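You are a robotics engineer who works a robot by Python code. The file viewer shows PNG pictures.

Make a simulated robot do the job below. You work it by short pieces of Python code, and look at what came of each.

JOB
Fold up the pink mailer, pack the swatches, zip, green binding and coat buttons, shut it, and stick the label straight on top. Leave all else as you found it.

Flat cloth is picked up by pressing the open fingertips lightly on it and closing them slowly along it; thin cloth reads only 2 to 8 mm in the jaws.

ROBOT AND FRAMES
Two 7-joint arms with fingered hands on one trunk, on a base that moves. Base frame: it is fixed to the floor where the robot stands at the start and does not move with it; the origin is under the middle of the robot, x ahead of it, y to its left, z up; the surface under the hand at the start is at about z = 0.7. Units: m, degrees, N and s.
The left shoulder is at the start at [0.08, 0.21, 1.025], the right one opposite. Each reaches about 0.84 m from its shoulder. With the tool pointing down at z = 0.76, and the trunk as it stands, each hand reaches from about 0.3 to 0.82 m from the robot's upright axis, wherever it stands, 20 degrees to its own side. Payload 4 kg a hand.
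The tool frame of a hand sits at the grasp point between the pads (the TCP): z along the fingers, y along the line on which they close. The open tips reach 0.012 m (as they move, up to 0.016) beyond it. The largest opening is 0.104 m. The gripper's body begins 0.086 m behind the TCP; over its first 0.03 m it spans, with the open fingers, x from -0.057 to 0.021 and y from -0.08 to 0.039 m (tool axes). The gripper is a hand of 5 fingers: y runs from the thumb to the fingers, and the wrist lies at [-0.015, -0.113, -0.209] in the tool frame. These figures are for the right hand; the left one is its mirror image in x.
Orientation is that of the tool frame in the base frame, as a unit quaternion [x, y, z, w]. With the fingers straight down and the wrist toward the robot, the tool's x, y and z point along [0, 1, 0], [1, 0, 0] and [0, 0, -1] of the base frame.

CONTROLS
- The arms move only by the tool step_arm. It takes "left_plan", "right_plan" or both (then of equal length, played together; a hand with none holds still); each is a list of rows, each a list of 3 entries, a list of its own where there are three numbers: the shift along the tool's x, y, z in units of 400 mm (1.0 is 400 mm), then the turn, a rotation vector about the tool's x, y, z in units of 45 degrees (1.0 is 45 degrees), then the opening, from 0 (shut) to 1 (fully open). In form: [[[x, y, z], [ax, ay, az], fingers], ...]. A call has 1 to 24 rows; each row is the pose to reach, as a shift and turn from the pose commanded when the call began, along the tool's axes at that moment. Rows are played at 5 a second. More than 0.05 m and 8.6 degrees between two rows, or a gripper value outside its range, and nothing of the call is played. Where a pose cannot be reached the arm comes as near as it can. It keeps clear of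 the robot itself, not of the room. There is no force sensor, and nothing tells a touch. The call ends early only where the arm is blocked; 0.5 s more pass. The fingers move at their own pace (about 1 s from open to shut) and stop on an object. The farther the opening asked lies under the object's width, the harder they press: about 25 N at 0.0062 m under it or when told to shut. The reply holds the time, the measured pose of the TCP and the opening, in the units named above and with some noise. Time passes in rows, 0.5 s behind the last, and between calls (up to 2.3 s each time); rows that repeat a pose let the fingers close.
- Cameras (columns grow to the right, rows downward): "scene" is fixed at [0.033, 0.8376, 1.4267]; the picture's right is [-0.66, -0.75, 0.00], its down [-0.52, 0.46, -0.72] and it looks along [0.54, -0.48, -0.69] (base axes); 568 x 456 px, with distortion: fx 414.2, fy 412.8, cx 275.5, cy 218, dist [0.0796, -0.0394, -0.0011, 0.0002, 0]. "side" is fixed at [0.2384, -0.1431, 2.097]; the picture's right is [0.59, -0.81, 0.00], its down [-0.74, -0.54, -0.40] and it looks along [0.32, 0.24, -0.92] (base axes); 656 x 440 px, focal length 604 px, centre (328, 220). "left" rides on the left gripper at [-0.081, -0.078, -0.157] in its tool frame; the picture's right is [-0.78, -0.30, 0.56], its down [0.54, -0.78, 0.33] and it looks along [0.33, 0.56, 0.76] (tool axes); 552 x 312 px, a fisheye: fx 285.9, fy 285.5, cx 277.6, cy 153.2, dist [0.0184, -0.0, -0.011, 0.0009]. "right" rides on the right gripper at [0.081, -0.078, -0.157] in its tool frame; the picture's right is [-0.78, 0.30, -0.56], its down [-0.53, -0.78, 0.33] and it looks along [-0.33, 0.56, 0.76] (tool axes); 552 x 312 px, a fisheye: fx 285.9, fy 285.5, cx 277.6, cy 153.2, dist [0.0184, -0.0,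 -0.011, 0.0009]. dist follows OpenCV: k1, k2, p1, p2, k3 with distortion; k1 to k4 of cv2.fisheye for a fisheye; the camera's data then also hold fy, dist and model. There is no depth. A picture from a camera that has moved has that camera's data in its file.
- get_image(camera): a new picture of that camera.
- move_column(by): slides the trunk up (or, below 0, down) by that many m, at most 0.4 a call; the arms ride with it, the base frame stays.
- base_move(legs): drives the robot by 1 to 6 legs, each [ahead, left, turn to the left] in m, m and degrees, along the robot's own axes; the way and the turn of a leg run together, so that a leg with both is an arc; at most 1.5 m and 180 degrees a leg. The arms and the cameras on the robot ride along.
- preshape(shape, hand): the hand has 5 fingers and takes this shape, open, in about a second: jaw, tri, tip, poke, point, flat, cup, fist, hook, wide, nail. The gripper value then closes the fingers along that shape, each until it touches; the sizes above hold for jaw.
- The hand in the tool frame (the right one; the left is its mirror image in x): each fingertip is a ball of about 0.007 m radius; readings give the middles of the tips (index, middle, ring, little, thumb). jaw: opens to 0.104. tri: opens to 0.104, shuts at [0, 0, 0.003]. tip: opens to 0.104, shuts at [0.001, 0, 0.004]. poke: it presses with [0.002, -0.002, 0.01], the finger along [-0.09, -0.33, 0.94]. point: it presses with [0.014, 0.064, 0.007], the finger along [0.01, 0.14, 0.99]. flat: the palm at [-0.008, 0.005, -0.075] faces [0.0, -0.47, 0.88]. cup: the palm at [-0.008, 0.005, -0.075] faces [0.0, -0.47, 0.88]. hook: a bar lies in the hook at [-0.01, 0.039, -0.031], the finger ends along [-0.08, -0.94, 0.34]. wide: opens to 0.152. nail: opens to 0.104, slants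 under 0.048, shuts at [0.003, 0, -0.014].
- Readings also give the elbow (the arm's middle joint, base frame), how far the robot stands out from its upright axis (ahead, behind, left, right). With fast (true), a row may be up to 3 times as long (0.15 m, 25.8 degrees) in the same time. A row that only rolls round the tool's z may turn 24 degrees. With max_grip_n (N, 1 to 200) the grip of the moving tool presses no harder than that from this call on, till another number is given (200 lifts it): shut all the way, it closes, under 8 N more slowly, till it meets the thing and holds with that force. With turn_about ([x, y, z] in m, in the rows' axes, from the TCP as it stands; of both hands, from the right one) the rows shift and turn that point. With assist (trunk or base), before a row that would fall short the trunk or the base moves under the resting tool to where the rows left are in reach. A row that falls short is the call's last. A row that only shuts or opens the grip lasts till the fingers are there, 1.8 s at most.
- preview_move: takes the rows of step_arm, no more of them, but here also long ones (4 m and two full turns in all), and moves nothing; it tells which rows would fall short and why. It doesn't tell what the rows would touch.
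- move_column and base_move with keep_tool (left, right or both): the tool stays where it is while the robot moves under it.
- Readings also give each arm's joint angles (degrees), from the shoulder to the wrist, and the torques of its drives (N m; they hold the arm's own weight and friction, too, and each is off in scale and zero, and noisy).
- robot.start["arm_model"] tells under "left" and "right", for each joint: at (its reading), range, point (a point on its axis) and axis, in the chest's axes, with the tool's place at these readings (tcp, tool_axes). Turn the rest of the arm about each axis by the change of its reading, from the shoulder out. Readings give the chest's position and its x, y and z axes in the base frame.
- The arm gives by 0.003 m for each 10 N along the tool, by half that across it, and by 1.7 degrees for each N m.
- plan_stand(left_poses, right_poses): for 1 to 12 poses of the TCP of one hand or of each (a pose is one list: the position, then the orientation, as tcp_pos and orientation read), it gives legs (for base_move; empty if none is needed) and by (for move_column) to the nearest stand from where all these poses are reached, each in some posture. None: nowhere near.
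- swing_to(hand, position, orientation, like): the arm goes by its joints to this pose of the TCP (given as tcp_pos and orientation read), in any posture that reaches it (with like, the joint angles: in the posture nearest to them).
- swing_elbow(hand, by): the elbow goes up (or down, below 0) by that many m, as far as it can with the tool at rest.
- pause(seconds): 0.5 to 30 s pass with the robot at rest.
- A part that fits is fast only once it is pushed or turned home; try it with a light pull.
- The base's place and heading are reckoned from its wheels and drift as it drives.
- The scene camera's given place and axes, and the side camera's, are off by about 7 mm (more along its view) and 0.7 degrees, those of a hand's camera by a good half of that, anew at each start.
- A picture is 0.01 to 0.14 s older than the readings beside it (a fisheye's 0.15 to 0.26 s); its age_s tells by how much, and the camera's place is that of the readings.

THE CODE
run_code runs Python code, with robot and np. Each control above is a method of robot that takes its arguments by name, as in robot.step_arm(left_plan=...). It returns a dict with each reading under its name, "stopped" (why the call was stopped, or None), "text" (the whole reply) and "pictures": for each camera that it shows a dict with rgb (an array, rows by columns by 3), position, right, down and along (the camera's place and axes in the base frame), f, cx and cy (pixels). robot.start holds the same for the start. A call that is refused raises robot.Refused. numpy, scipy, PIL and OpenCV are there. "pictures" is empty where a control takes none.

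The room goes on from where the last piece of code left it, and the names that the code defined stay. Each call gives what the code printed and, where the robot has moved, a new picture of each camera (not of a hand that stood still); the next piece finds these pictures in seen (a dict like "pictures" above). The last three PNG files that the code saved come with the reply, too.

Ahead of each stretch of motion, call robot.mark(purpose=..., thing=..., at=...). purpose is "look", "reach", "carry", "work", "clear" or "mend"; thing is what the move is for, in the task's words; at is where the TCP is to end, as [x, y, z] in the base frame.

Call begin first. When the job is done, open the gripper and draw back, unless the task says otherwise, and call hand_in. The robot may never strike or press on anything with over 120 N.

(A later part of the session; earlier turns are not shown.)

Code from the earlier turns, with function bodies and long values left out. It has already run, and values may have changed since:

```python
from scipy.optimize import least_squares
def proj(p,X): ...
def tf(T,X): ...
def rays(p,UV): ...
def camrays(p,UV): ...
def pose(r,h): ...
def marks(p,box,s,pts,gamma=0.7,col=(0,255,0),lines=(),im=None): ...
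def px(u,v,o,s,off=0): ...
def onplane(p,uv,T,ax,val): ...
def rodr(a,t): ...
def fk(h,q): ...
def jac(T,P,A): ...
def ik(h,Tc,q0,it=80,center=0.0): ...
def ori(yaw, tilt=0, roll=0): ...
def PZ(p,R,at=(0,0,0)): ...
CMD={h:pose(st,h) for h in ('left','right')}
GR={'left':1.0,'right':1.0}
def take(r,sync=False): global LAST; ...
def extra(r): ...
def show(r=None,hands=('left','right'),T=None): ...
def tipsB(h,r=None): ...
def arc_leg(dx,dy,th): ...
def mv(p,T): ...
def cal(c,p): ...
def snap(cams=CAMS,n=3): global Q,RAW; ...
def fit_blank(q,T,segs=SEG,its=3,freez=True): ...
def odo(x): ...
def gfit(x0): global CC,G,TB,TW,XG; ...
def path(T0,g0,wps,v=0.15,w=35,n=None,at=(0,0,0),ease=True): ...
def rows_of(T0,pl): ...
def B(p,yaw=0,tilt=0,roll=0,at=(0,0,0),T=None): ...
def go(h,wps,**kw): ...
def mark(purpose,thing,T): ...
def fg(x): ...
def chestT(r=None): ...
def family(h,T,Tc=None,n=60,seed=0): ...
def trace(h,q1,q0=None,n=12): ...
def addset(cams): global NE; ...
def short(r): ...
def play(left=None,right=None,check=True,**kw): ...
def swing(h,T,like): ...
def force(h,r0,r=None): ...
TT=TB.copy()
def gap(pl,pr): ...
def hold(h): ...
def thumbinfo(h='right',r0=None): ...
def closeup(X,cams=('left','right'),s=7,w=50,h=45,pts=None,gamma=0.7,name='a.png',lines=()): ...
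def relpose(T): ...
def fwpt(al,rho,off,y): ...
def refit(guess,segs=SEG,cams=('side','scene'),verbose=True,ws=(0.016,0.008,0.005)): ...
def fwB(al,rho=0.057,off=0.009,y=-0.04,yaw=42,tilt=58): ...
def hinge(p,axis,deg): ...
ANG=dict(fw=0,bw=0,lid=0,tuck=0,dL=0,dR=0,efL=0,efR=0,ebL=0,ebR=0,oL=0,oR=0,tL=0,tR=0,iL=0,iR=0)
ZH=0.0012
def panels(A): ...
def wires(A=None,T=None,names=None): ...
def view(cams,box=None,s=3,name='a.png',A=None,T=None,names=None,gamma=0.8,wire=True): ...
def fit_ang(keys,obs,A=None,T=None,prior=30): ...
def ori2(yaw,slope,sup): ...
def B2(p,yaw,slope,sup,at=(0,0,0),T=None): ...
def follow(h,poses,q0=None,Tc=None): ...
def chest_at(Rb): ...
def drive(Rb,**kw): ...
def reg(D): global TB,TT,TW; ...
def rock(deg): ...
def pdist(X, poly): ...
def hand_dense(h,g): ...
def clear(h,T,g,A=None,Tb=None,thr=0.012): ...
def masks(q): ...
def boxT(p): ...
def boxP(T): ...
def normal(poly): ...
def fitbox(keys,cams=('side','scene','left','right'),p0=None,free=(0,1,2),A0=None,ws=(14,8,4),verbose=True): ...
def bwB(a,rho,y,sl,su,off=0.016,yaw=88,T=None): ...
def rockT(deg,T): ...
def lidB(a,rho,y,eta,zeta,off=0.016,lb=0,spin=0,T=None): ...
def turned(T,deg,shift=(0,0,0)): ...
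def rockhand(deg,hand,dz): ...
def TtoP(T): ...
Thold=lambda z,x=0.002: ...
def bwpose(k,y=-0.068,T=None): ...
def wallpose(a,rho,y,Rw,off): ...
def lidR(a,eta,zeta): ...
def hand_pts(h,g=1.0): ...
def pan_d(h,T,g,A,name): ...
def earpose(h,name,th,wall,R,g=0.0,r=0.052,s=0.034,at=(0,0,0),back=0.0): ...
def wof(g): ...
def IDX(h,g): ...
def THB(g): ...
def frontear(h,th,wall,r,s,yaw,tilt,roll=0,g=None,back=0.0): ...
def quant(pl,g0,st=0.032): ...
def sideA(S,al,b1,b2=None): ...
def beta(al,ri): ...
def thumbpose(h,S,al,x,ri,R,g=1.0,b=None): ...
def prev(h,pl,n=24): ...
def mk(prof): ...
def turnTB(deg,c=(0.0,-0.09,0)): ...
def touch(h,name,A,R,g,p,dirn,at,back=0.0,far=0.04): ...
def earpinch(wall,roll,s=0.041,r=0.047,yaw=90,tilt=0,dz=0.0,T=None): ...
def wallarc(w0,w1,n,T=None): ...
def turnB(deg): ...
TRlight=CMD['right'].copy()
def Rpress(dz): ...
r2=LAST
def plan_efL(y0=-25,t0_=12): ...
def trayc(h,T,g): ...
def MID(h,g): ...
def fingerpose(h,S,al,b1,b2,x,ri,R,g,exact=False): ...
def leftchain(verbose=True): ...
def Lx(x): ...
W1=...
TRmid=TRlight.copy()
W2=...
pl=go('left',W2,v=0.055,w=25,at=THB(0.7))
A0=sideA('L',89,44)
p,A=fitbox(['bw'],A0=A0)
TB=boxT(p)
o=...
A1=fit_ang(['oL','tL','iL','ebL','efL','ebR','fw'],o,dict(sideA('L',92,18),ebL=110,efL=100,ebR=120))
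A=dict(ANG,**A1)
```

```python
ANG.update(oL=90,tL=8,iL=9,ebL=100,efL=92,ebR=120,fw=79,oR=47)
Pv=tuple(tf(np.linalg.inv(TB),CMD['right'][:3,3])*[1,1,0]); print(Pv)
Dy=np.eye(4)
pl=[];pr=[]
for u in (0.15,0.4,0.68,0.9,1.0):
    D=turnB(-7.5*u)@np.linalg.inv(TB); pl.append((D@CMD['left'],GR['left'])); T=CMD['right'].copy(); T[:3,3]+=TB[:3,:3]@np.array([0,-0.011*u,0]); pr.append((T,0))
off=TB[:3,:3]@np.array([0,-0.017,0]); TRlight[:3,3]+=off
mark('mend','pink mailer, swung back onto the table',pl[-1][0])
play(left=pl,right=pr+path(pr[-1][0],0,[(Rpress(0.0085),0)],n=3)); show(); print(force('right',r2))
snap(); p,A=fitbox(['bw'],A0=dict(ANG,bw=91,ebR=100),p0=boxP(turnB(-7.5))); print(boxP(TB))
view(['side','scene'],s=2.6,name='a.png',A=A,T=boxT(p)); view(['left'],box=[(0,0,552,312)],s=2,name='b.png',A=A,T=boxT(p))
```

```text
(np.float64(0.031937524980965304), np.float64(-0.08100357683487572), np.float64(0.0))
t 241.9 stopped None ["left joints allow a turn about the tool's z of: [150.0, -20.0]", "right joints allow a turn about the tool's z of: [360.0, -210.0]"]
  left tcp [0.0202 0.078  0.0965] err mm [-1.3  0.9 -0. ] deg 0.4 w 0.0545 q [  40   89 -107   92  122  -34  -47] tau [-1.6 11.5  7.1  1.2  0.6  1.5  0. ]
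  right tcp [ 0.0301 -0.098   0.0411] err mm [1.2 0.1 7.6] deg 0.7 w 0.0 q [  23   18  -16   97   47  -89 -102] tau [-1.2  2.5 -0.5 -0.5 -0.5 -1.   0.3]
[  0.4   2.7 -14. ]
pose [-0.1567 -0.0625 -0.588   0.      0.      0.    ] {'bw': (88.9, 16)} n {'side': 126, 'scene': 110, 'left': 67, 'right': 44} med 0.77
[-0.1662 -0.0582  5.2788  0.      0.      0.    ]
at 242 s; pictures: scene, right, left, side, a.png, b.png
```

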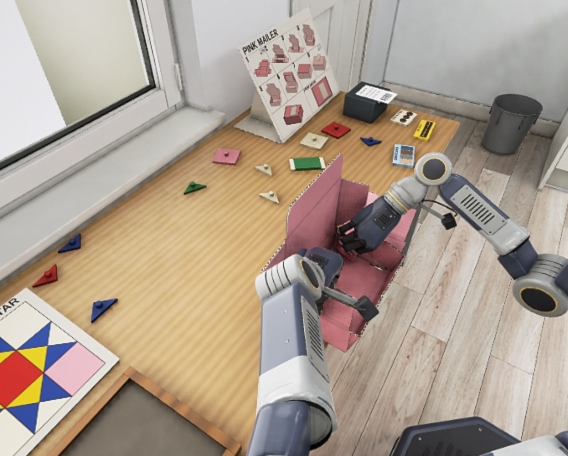

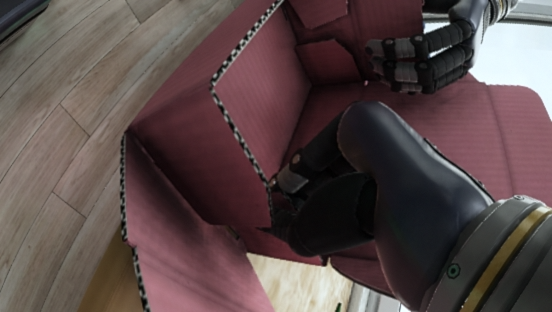

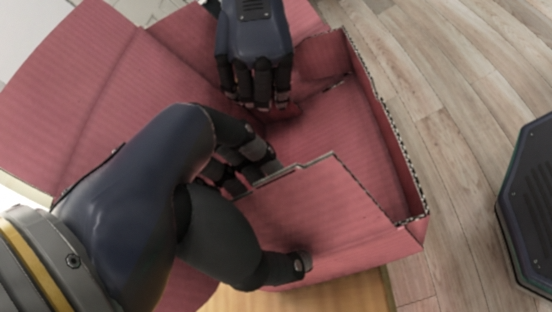

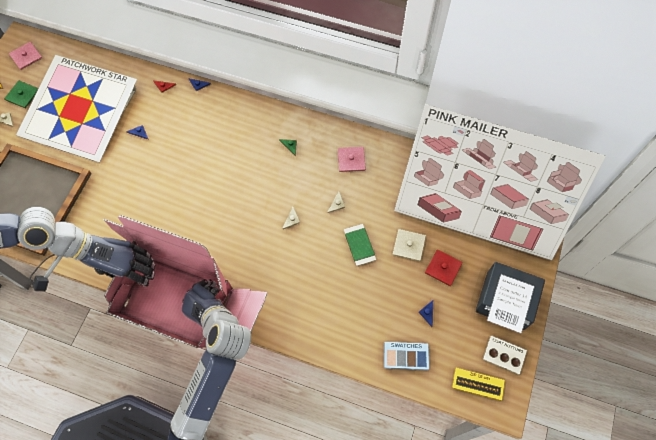

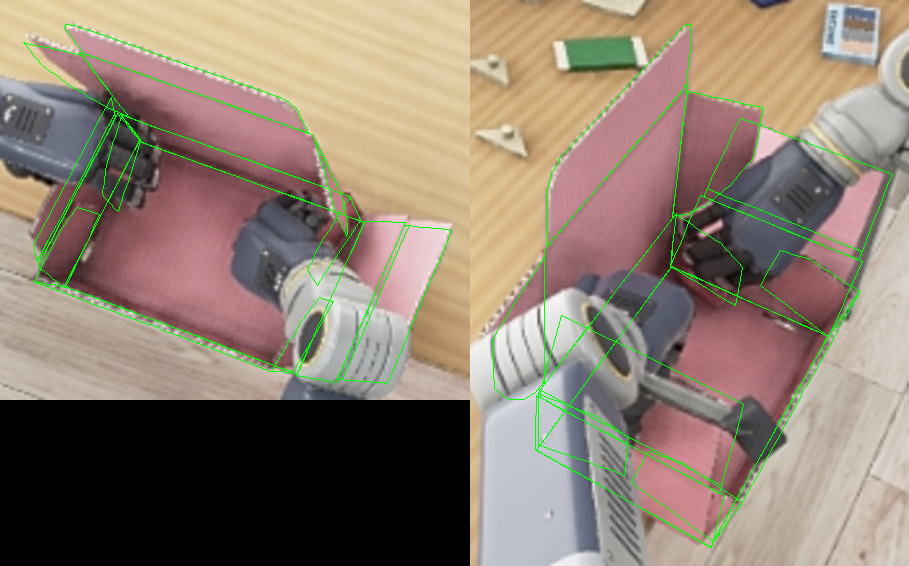

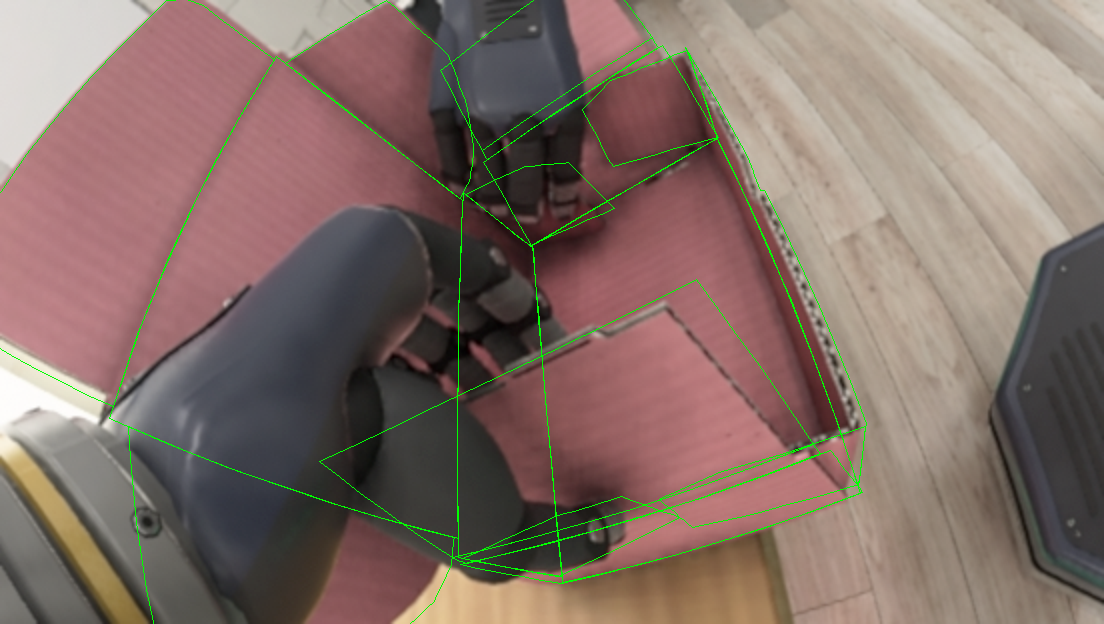

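```python
p,A=fitbox(['bw','lid','oR','dL','dR'],A0=dict(ANG,bw=91,ebR=110,oL=87,tL=4,iL=4),p0=p,ws=(10,6,4))
TB=boxT(p)
o=[('left','iL',1,None,np.array([334,153.])),('left','iL',1,2,np.array([240,198.])),('left','iL',0,None,np.array([400,229.]))]
A1=fit_ang(['oL','tL','iL'],o,A); A=dict(A,**A1)
print(tipsB('left')[[1,4]],tipsB('right')[[0,4]])
view(['side','scene'],s=2.9,name='a.png',A=A); view(['left'],box=[(0,0,552,312)],s=2,name='b.png',A=A); view(['right'],box=[(0,0,552,312)],s=2,name='c.png',A=A,gamma=0.6)
```

```text
pose [-0.1581 -0.0625 -0.7191  0.      0.      0.    ] {'bw': (86.0, 16), 'lid': (3.6, 21), 'oR': (47.0, 20), 'dL': (-7.8, 20), 'dR': (54.7, 23)} n {'side': 138, 'scene': 112, 'left': 63, 'right': 44} med 0.65
{'oL': np.float64(89.5), 'tL': np.float64(0.4), 'iL': np.float64(13.9)} [18.2 -5.6  2.   9.2 -5.2]
[[ 0.0192  0.0521  0.0989]
 [-0.0013  0.1219  0.0868]] [[ 0.0287 -0.0901  0.0349]
 [ 0.0324 -0.1019  0.0365]]
at 242 s; pictures: a.png, b.png, c.png
```

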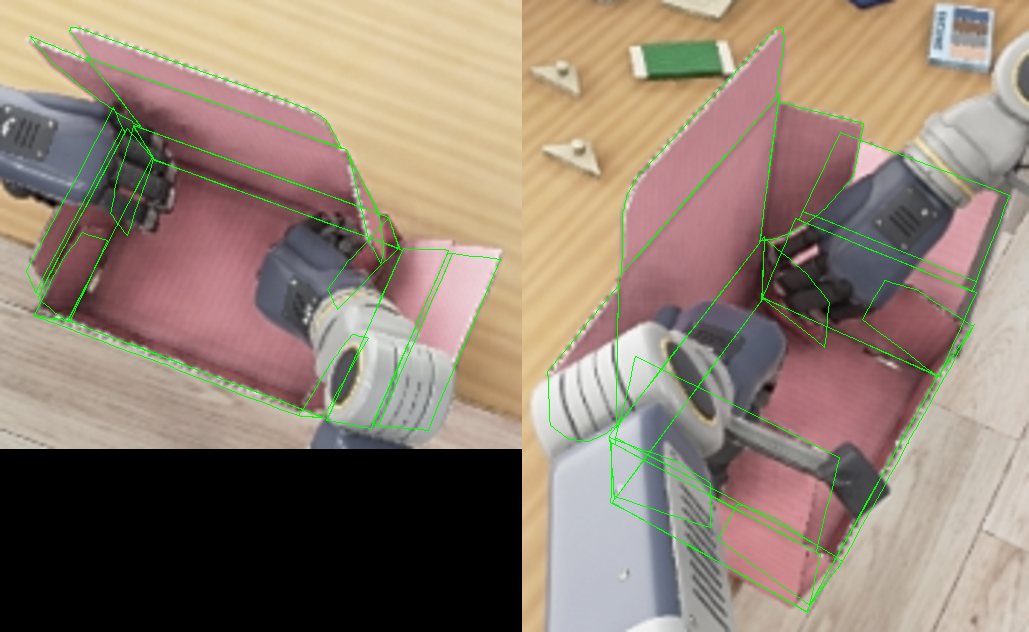

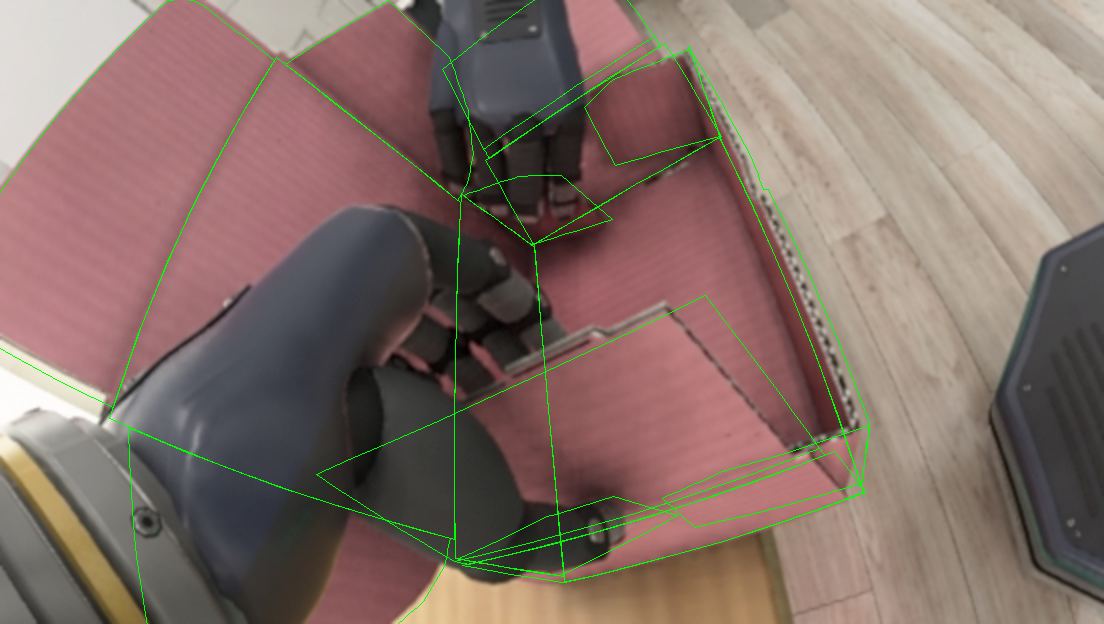

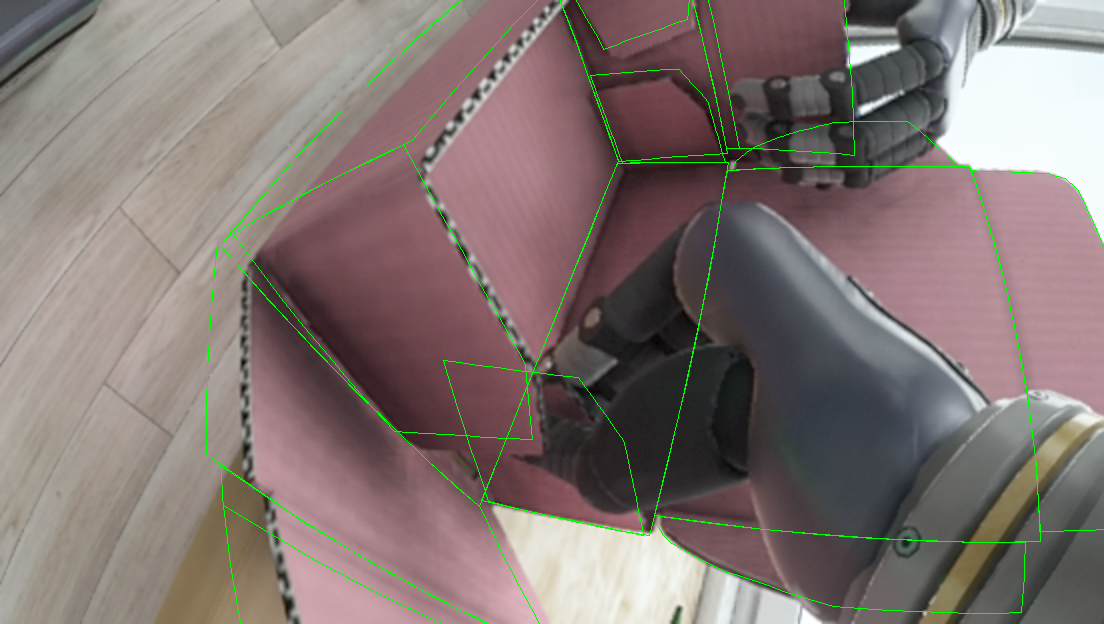

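```python
p0=p.copy(); p0[3]=-3; p0[0]+=0.003; p0[5]=0.003
p,A=fitbox(['bw','lid','oR','dL','dR','fw'],A0=dict(ANG,bw=91,ebR=112,oL=89,tL=5,iL=5),p0=p0,free=(0,1,2,3,4,5),ws=(10,6,4))
Tb=boxT(p); print(tf(np.linalg.inv(TT)@Tb,[[-0.0742,0.116,0],[0.0742,0.116,0],[0.0742,-0.116,0],[-0.0742,-0.116,0]]).round(4))
A1=fit_ang(['oL','tL','iL'],o,A,T=Tb); A=dict(A,**A1)
view(['side','scene'],s=2.9,name='a.png',A=A,T=Tb); view(['left'],box=[(0,0,552,312)],s=2,name='b.png',A=A,T=Tb); view(['right'],box=[(0,0,552,312)],s=2,name='c.png',A=A,gamma=0.6,T=Tb)
```

```text
pose [-0.1501 -0.0627 -0.742   2.7697 -0.278  -0.0025] {'bw': (90.0, 17), 'lid': (-3.3, 21), 'oR': (46.9, 17), 'dL': (-8.3, 22), 'dR': (51.9, 24), 'fw': (77.6, 37)} n {'side': 117, 'scene': 91, 'left': 106, 'right': 58} med 0.5
[[-0.2227  0.0542 -0.0067]
 [-0.0745  0.0524  0.0005]
 [-0.0775 -0.1796  0.0016]
 [-0.2257 -0.1777 -0.0055]]
{'oL': np.float64(91.3), 'tL': np.float64(0.6), 'iL': np.float64(13.9)} [20.3 -4.6 -0.   4.  -3.1]
at 242 s; pictures: a.png, b.png, c.png
```

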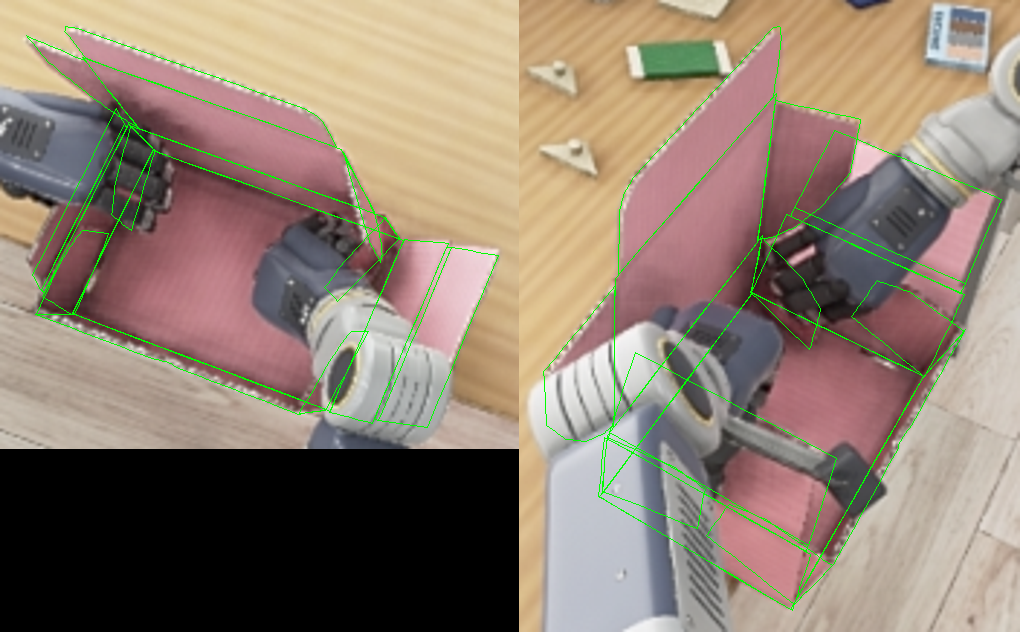

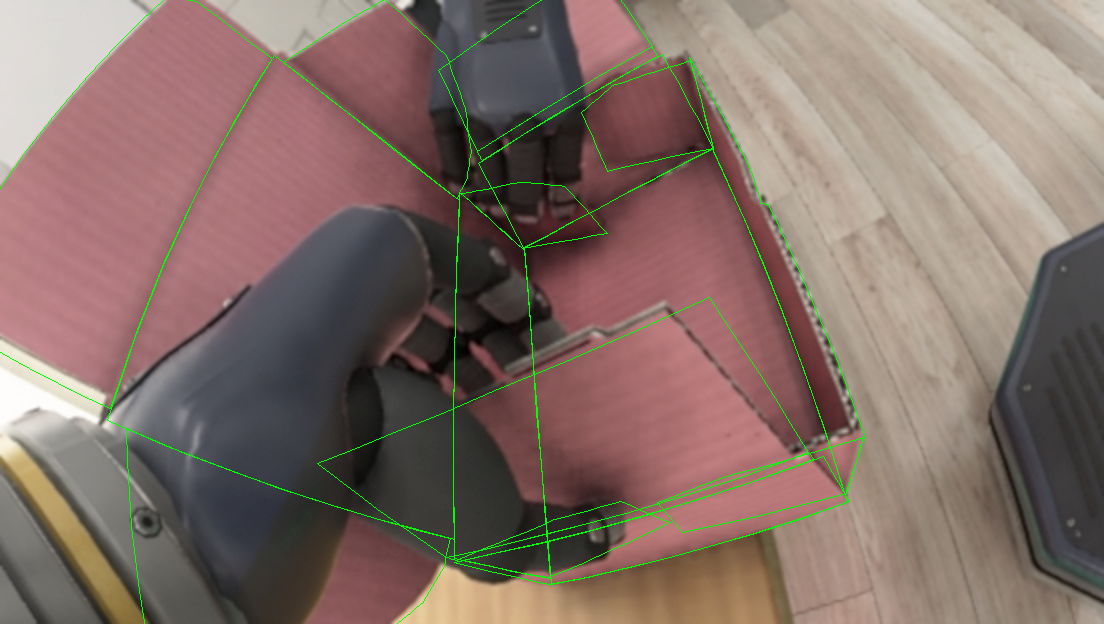

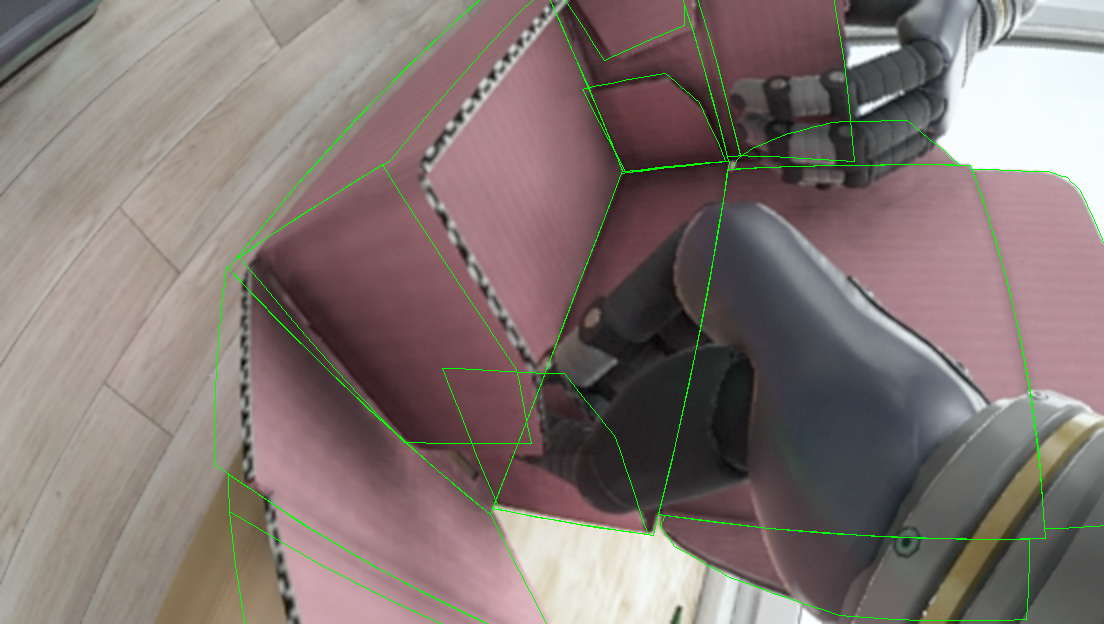

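```python
def fitpts(keys,obs,p0,A0,free=(0,1,2,3,4,5),prior=25):
    A=dict(A0); a0=np.array([A[k] for k in keys],float); free=list(free); p0=np.array(p0,float)
    def f(x):
        pp=p0.copy(); pp[free]=x[:len(free)]; A.update(zip(keys,x[len(free):])); T=boxT(pp); P=panels(A); res=[]
        for c,n,i,j,uv in obs:
            uv=np.array(uv,float); w=1 if c in('left','right') else 2
            if j is None: res+=list(w*(proj(Q[c],tf(T,P[n][1][i]))-uv))
            else:
                U=proj(Q[c],tf(T,np.linspace(P[n][1][i],P[n][1][j],60))); k=np.clip(np.linalg.norm(U-uv,axis=1).argmin(),1,58); d=U[k+1]-U[k-1]; d/=np.linalg.norm(d); e=uv-U[k]; res.append(w*(d[0]*e[1]-d[1]*e[0]))
        return np.r_[res,(x[len(free):]-a0)/prior,((pp-p0)/np.array([.03,.03,10,8,8,.005]))[free]]
    s=least_squares(f,np.r_[p0[free],a0],x_scale=np.r_[np.array([.001,.001,.3,.3,.3,.001])[free],np.ones(len(keys))],loss='soft_l1',f_scale=2)
    f(s.x); p=p0.copy(); p[free]=s.x[:len(free)]; print(p.round(4),{k:round(float(A[k]),1) for k in keys},s.fun[:-len(s.x)].round(1)); return p,A
h2=lambda x,y:(x/2,y/2)
o=[('left','floor',3,None,h2(845,497)),('left','fw',5,None,h2(858,428)),('left','fw',1,None,h2(683,57)),('left','iL',1,None,(334,153)),('left','iL',0,None,(400,229)),('left','iL',1,2,(240,198)),
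('right','oR',0,None,h2(250,263)),('right','iR',0,None,h2(270,495)),('right','fw',1,None,h2(425,175)),('right','floor',2,None,h2(622,168)),('right','floor',1,None,h2(497,507)),('right','bw',2,None,h2(730,165)),('right','bw',1,None,h2(652,533)),
('left','lid',1,None,h2(275,57)),('left','lid',2,None,h2(108,415)),('right','iL',1,2,h2(848,50))]
p,A=fitpts(['bw','lid','fw','oR','oL','iL'],o,[-0.153,-0.0625,-0.7,0,0,0],dict(A,bw=91,lid=0,fw=79,oL=89,tL=5,iL=5))
Tb=boxT(p); print(tf(np.linalg.inv(TT)@Tb,[[-0.0742,0.116,0],[0.0742,0.116,0],[0.0742,-0.116,0],[-0.0742,-0.116,0]]).round(4))
view(['side','scene'],s=2.9,name='a.png',A=A,T=Tb); view(['left'],box=[(0,0,552,312)],s=2,name='b.png',A=A,T=Tb); view(['right'],box=[(0,0,552,312)],s=2,name='c.png',A=A,gamma=0.6,T=Tb)
```

```text
[-0.1493 -0.0594 -0.1767  0.334   0.7308 -0.0003] {'bw': 87.8, 'lid': 4.7, 'fw': 77.2, 'oR': 48.6, 'oL': 89.5, 'iL': 10.2} [ 0.7  3.3 -1.6  2.1 -1.8 -0.4  2.8 -0.8 -2.1  0.3  0.5 -4.1 -0.3  1.7  8.7 -0.8 -1.3  1.1 -1.3 -4.1 -0.5  0.9 -0.1 -0.5  0.2  1.4  0.  -1.1  0.5  0.9]
[[-0.2232  0.0568  0.0008]
 [-0.0748  0.0563  0.0016]
 [-0.0755 -0.1757 -0.0013]
 [-0.2239 -0.1752 -0.0022]]
at 242 s; pictures: a.png, b.png, c.png
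```

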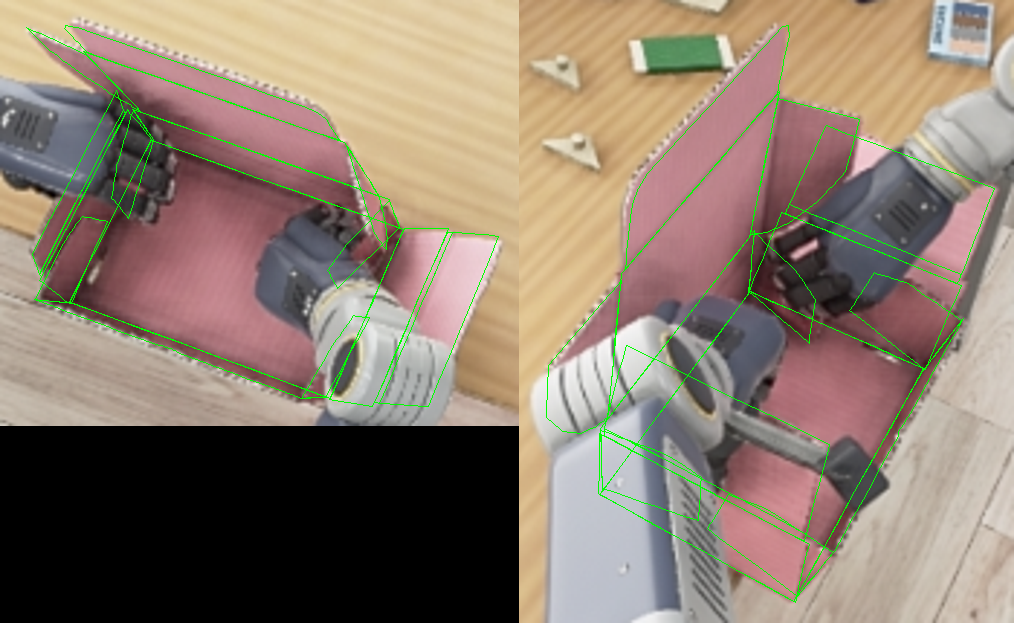

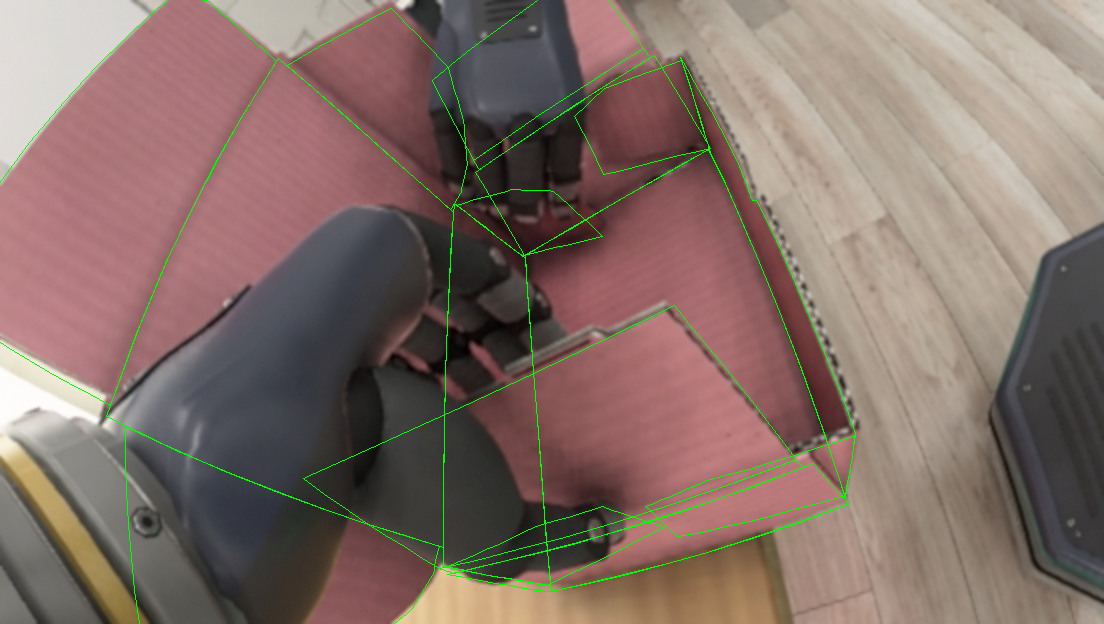

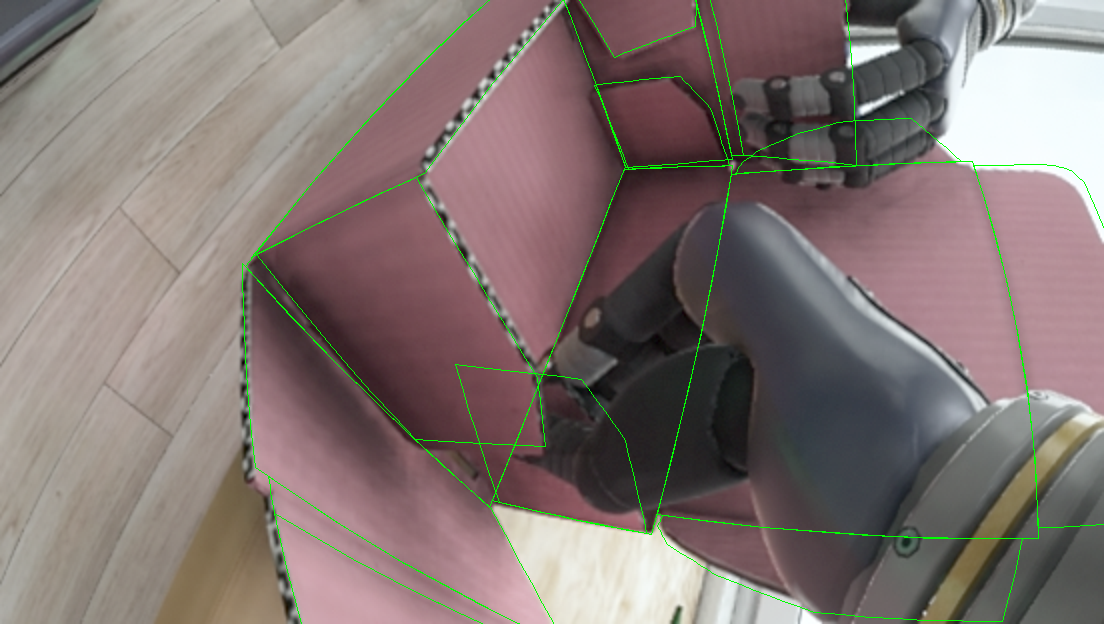

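```python
TB=boxT([-0.1497,-0.0605,-0.4,0,0,0]); ANG.update(bw=90,lid=1,fw=78,oR=47,ebR=112,dL=-4)
print(tipsB('left')[4])
W2=[(B((-0.010,0.1215,0.106),-74,11,at=THB(0.5)),0.5)]+[thumbpose('left','L',al,x,ri,ori(yaw,tilt),g,b)[0:1]+(g,) for al,b,x,ri,yaw,tilt,g in [(90,8,-0.010,0.048,-75,13,0.5),(90,18,-0.010,0.048,-75,12,0.5),(90,31,-0.010,0.045,-76,11,0.5),(89,44,-0.010,0.040,-76,10,0.5)]]
for (T,g),b in zip(W2,(7,8,18,31,44)): print(tf(np.linalg.inv(TB)@T,THB(g)).round(3),clear('left',T,g,sideA('L',90,b),thr=0.012))
pl=go('left',W2,v=0.045,w=25,at=THB(0.5)); print(len(pl))
mark('work','left side wall of the pink mailer',B((-0.004,0.11,0.03)))
play(left=pl); show(); print(force('right',r2))
snap(); A0=sideA('L',89,44)
view(['side','scene'],s=2.6,name='a.png',A=A0); view(['left'],box=[(0,0,552,312)],s=2,name='b.png',A=A0); view(['right'],box=[(180,0,460,140)],s=4,name='c.png',A=A0,gamma=0.6)
```

```text
[-0.009   0.1199  0.0868]
[-0.01   0.122  0.106] {'lid': (9, '9'), 'iL': (3, '4')}
[-0.01   0.15   0.139] {'lid': (10, '9'), 'dL': (11, '9'), 'iL': (0, '1')}
[-0.01   0.093  0.123] {'lid': (10, '9'), 'iL': (0, '4')}
[-0.01   0.077  0.108] {'lid': (11, '9'), 'iL': (0, '4')}
[-0.01   0.072  0.089] {'lid': (11, '9'), 'iL': (1, '4')}
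22
t 246.8 stopped None ["left joints allow a turn about the tool's z of: [150.0, -10.0]"]
  left tcp [-0.0009  0.0411  0.0993] err mm [1.1 0.9 2.6] deg 0.3 w 0.051 q [  31   96 -114   94  118  -22  -30] tau [-0.9 11.5  5.5  1.   0.1  0.8  0.1]
  right tcp [ 0.0223 -0.0936  0.042 ] err mm [ 0.3 -1.   8.5] deg 0.8 w 0.0 q [  23   19  -16   97   47  -89 -101] tau [-1.7  1.8 -0.8 -0.6 -0.4 -1.4  0.3]
[ -1.3   3.4 -14.5]
at 247 s; pictures: scene, left, side, a.png, b.png, c.png
```

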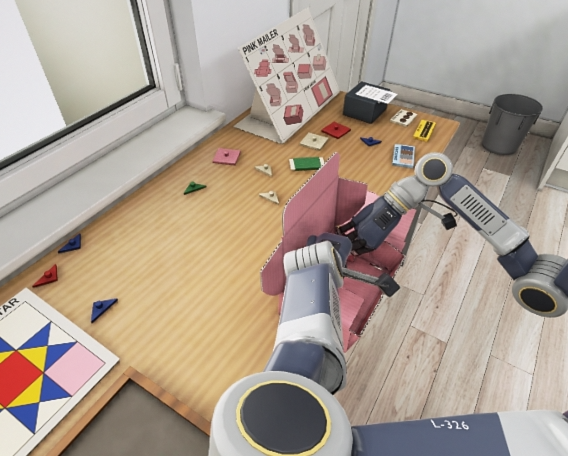

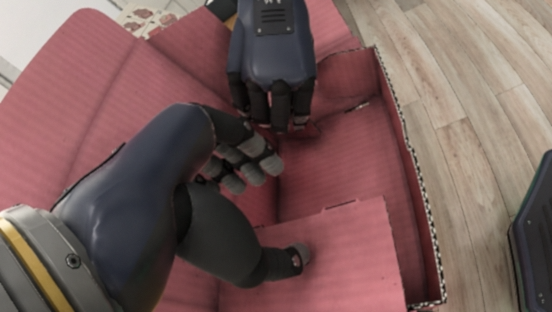

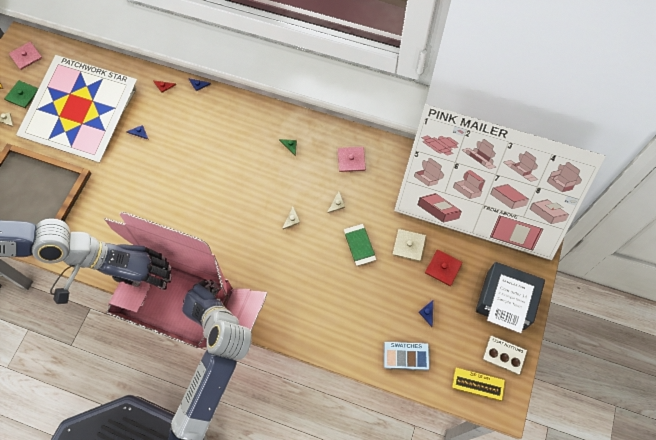

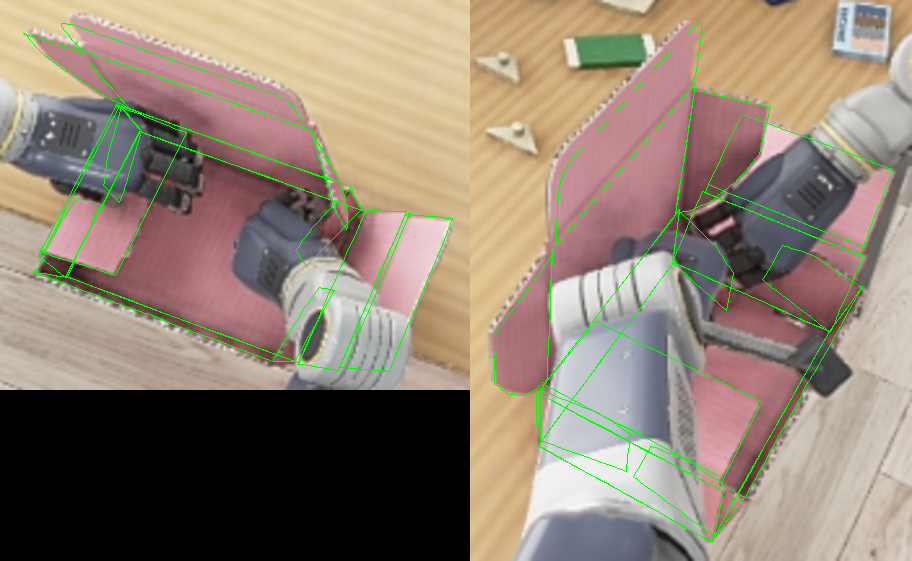

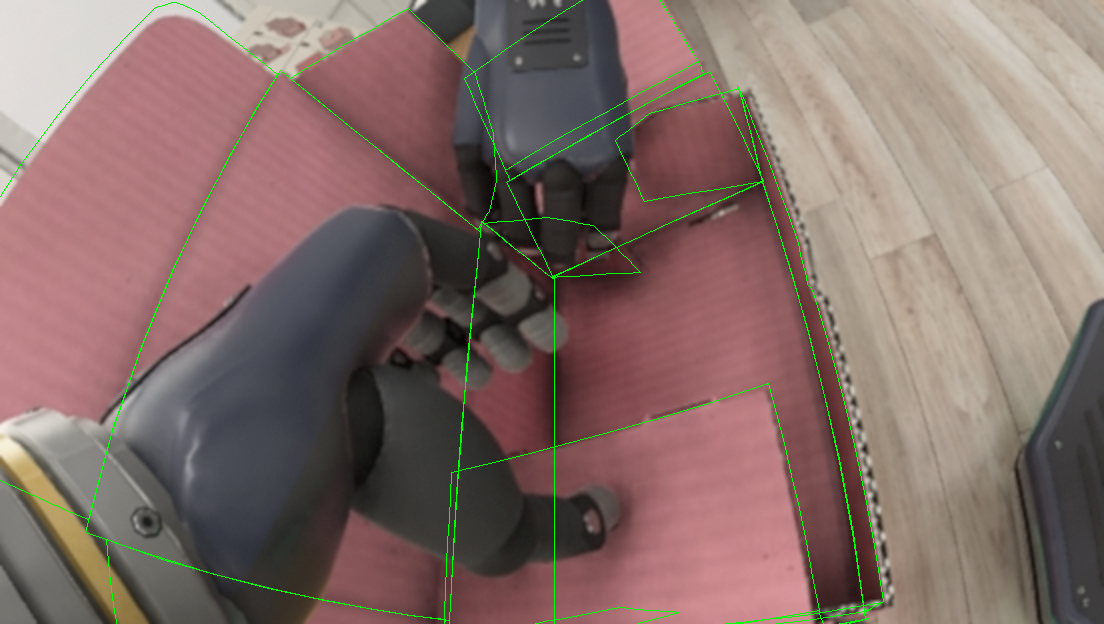

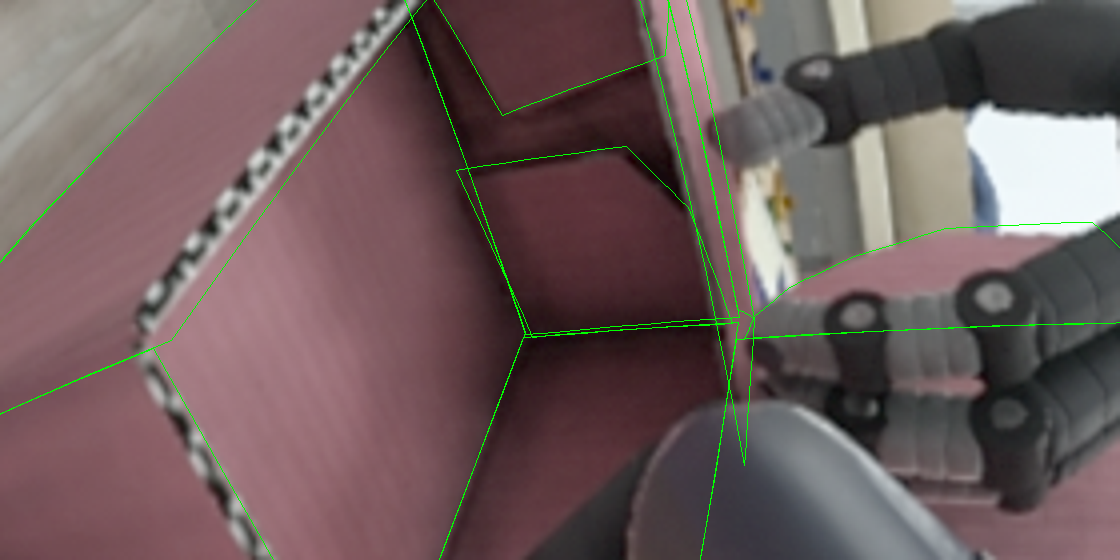

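```python
def claw(h,S,al,phi,x,ri,yaw,tilt,g=None,tgap=0.0,dz=0.0):
    sy=1 if S=='L' else -1; A=sideA(S,al,phi/2); P=panels(A); M=P['i'+S][0]; R=ori(yaw,tilt)
    pf=tf(M,[x,sy*(0.194+ri),ZH])-M[:3,2]*0.0085+[0,0,dz]
    if g is None:
        O=P['o'+S][0]; w0=tf(O,[0,sy*0.15,ZH]); n=-O[:3,2]; gs=np.linspace(0,1,201)
        d=[(pf+R@(THB(v)-MID(h,v))-w0)@n-0.0095-tgap for v in gs]; g=float(np.interp(0,d,gs))
    return TB@PZ(pf,R,MID(h,g)),g,A
def report(h,L,thr=0.008):
    oth='right' if h=='left' else 'left'
    for T,g,A in L:
        Tb=np.linalg.inv(TB)@T; print('g %.2f'%g,'thumb',tf(Tb,THB(g)).round(3),'fing',tf(Tb,MID(h,g)).round(3),clear(h,T,g,A,thr=thr),gap([(T,g)],[(CMD[oth],GR[oth])])[0] if h=='left' else gap([(CMD[oth],GR[oth])],[(T,g)])[0])
print(tipsB('left')[[0,1,4]])
A90=sideA('L',89,45)
K=[(B((-0.010,0.076,0.0875),-78,7,at=THB(0.3)),0.3,A90),claw('left','L',89,92,-0.001,0.062,-80,0,0.16),claw('left','L',88,98,0.0,0.060,-84,-10,0.36),claw('left','L',88,105,0.0,0.058,-88,-9,0.6),
   claw('left','L',88,118,0.0,0.057,-90,-3,tgap=0.003),claw('left','L',89,134,0.0,0.057,-90,0),claw('left','L',90,150,0.0,0.057,-90,0),claw('left','L',90,162,0.0,0.057,-90,0)]
report('left',K)
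pk=go('left',[(T,g) for T,g,A in K],v=0.04,w=25,at=MID('left',0.3)); print(len(pk),prev('left',pk)); follow('left',[k[0] for k in K])
```

```text
[[ 0.0014  0.0071  0.1008]
 [ 0.0176  0.011   0.1019]
 [-0.0095  0.0703  0.0915]]
g 0.30 thumb [-0.01   0.076  0.088] fing [0.003 0.032 0.092] {'iL': (0, '4')} 0.066
g 0.16 thumb [-0.009  0.08   0.086] fing [-0.001  0.049  0.084] {'iL': (-1, '1')} 0.073
g 0.36 thumb [-0.008  0.103  0.09 ] fing [-0.     0.052  0.079] {'tL': (7, '4'), 'iL': (-1, '1')} 0.071
g 0.60 thumb [-0.006  0.13   0.085] fing [-0.     0.054  0.072] {'iL': (-1, '1')} 0.076
g 0.57 thumb [-0.003  0.131  0.064] fing [0.    0.057 0.058] {'oL': (3, '4-5'), 'tL': (3, '4-5'), 'iL': (0, '1')} 0.078
g 0.47 thumb [-0.003  0.126  0.044] fing [0.    0.063 0.042] {'oL': (0, '4'), 'tL': (4, '5'), 'iL': (0, '1')} 0.08
g 0.36 thumb [-0.003  0.125  0.03 ] fing [-0.     0.073  0.028] {'efL': (6, '4'), 'oL': (0, '4'), 'tL': (8, '5-6'), 'iL': (0, '1')} 0.087
g 0.27 thumb [-0.003  0.125  0.023] fing [0.    0.082 0.021] {'efL': (6, '4'), 'oL': (0, '4'), 'iL': (0, '1')} 0.094
18 every row is in reach
[  32.   94. -112.   93.  119.  -27.  -34.] 0.0000 elbow [0.32 0.38 0.03]
[  29.   98. -114.   91.  119.  -33.  -33.] 0.0000 elbow [0.33 0.37 0.05]
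[  23.  101. -115.   86.  120.  -42.  -33.] 0.0001 elbow [0.34 0.34 0.07]
[  26.   99. -114.   86.  121.  -44.  -41.] 0.0000 elbow [0.33 0.36 0.06]
[  31.   92. -112.   85.  122.  -43.  -50.] 0.0001 elbow [0.33 0.38 0.02]
[  33.   88. -112.   84.  122.  -41.  -54.] 0.0000 elbow [ 0.32  0.39 -0.  ]
[  33.   86. -113.   83.  121.  -40.  -56.] 0.0000 elbow [ 0.32  0.39 -0.01]
[  34.   85. -113.   83.  121.  -40.  -57.] 0.0001 elbow [ 0.32  0.39 -0.02]
at 247 s; pictures: scene, side
```

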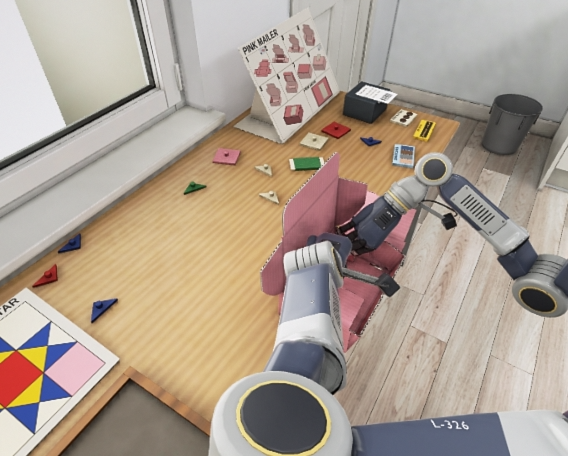

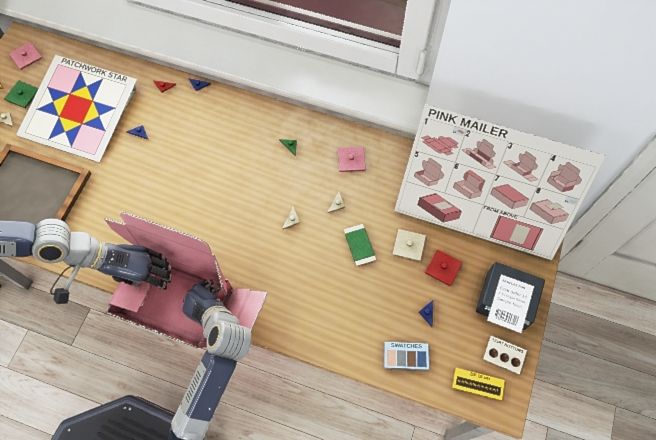

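```python
def seq(h,L,ns,at):
    out=[]; T0,g0=CMD[h],GR[h]
    for (T,g,*_),n in zip(L,ns):
        out+=path(T0,g0,[(T,g)],n=n,ease=False,at=at(g) if callable(at) else at); T0,g0=T,g
    return out
pk=seq('left',K[:5],[2,2,2,2,2],lambda g:(0,0,0.003))
play(left=pk); show(); print(tipsB('left')[[0,1,2,4]])
snap(); A0=K[4][2]
view(['side','scene'],s=2.6,name='a.png',A=A0); view(['left'],box=[(0,0,552,312)],s=2,name='b.png',A=A0); view(['right'],box=[(180,0,460,140)],s=4,name='c.png',A=A0,gamma=0.6)
```

```text
t 249.3 stopped None ["left joints allow a turn about the tool's z of: [140.0, -20.0]"]
  left tcp [-0.0023  0.0901  0.07  ] err mm [ 0.7 -3.   6.2] deg 0.9 w 0.0604 q [  31   93 -112   86  122  -42  -50] tau [ 0.6 10.7  2.2  0.3 -0.6 -0.2 -0. ]
  right tcp [ 0.0222 -0.094   0.0421] err mm [ 0.2 -1.4  8.6] deg 0.8 w 0.0 q [  23   18  -16   97   47  -89 -102] tau [-1.6  2.2 -0.7 -0.2 -0.4 -1.1  0.2]
[[-0.0088  0.0525  0.0644]
 [ 0.0089  0.0514  0.0642]
 [ 0.0259  0.0528  0.069 ]
 [-0.0022  0.1272  0.069 ]]
at 249 s; pictures: scene, left, side, a.png, b.png, c.png
```

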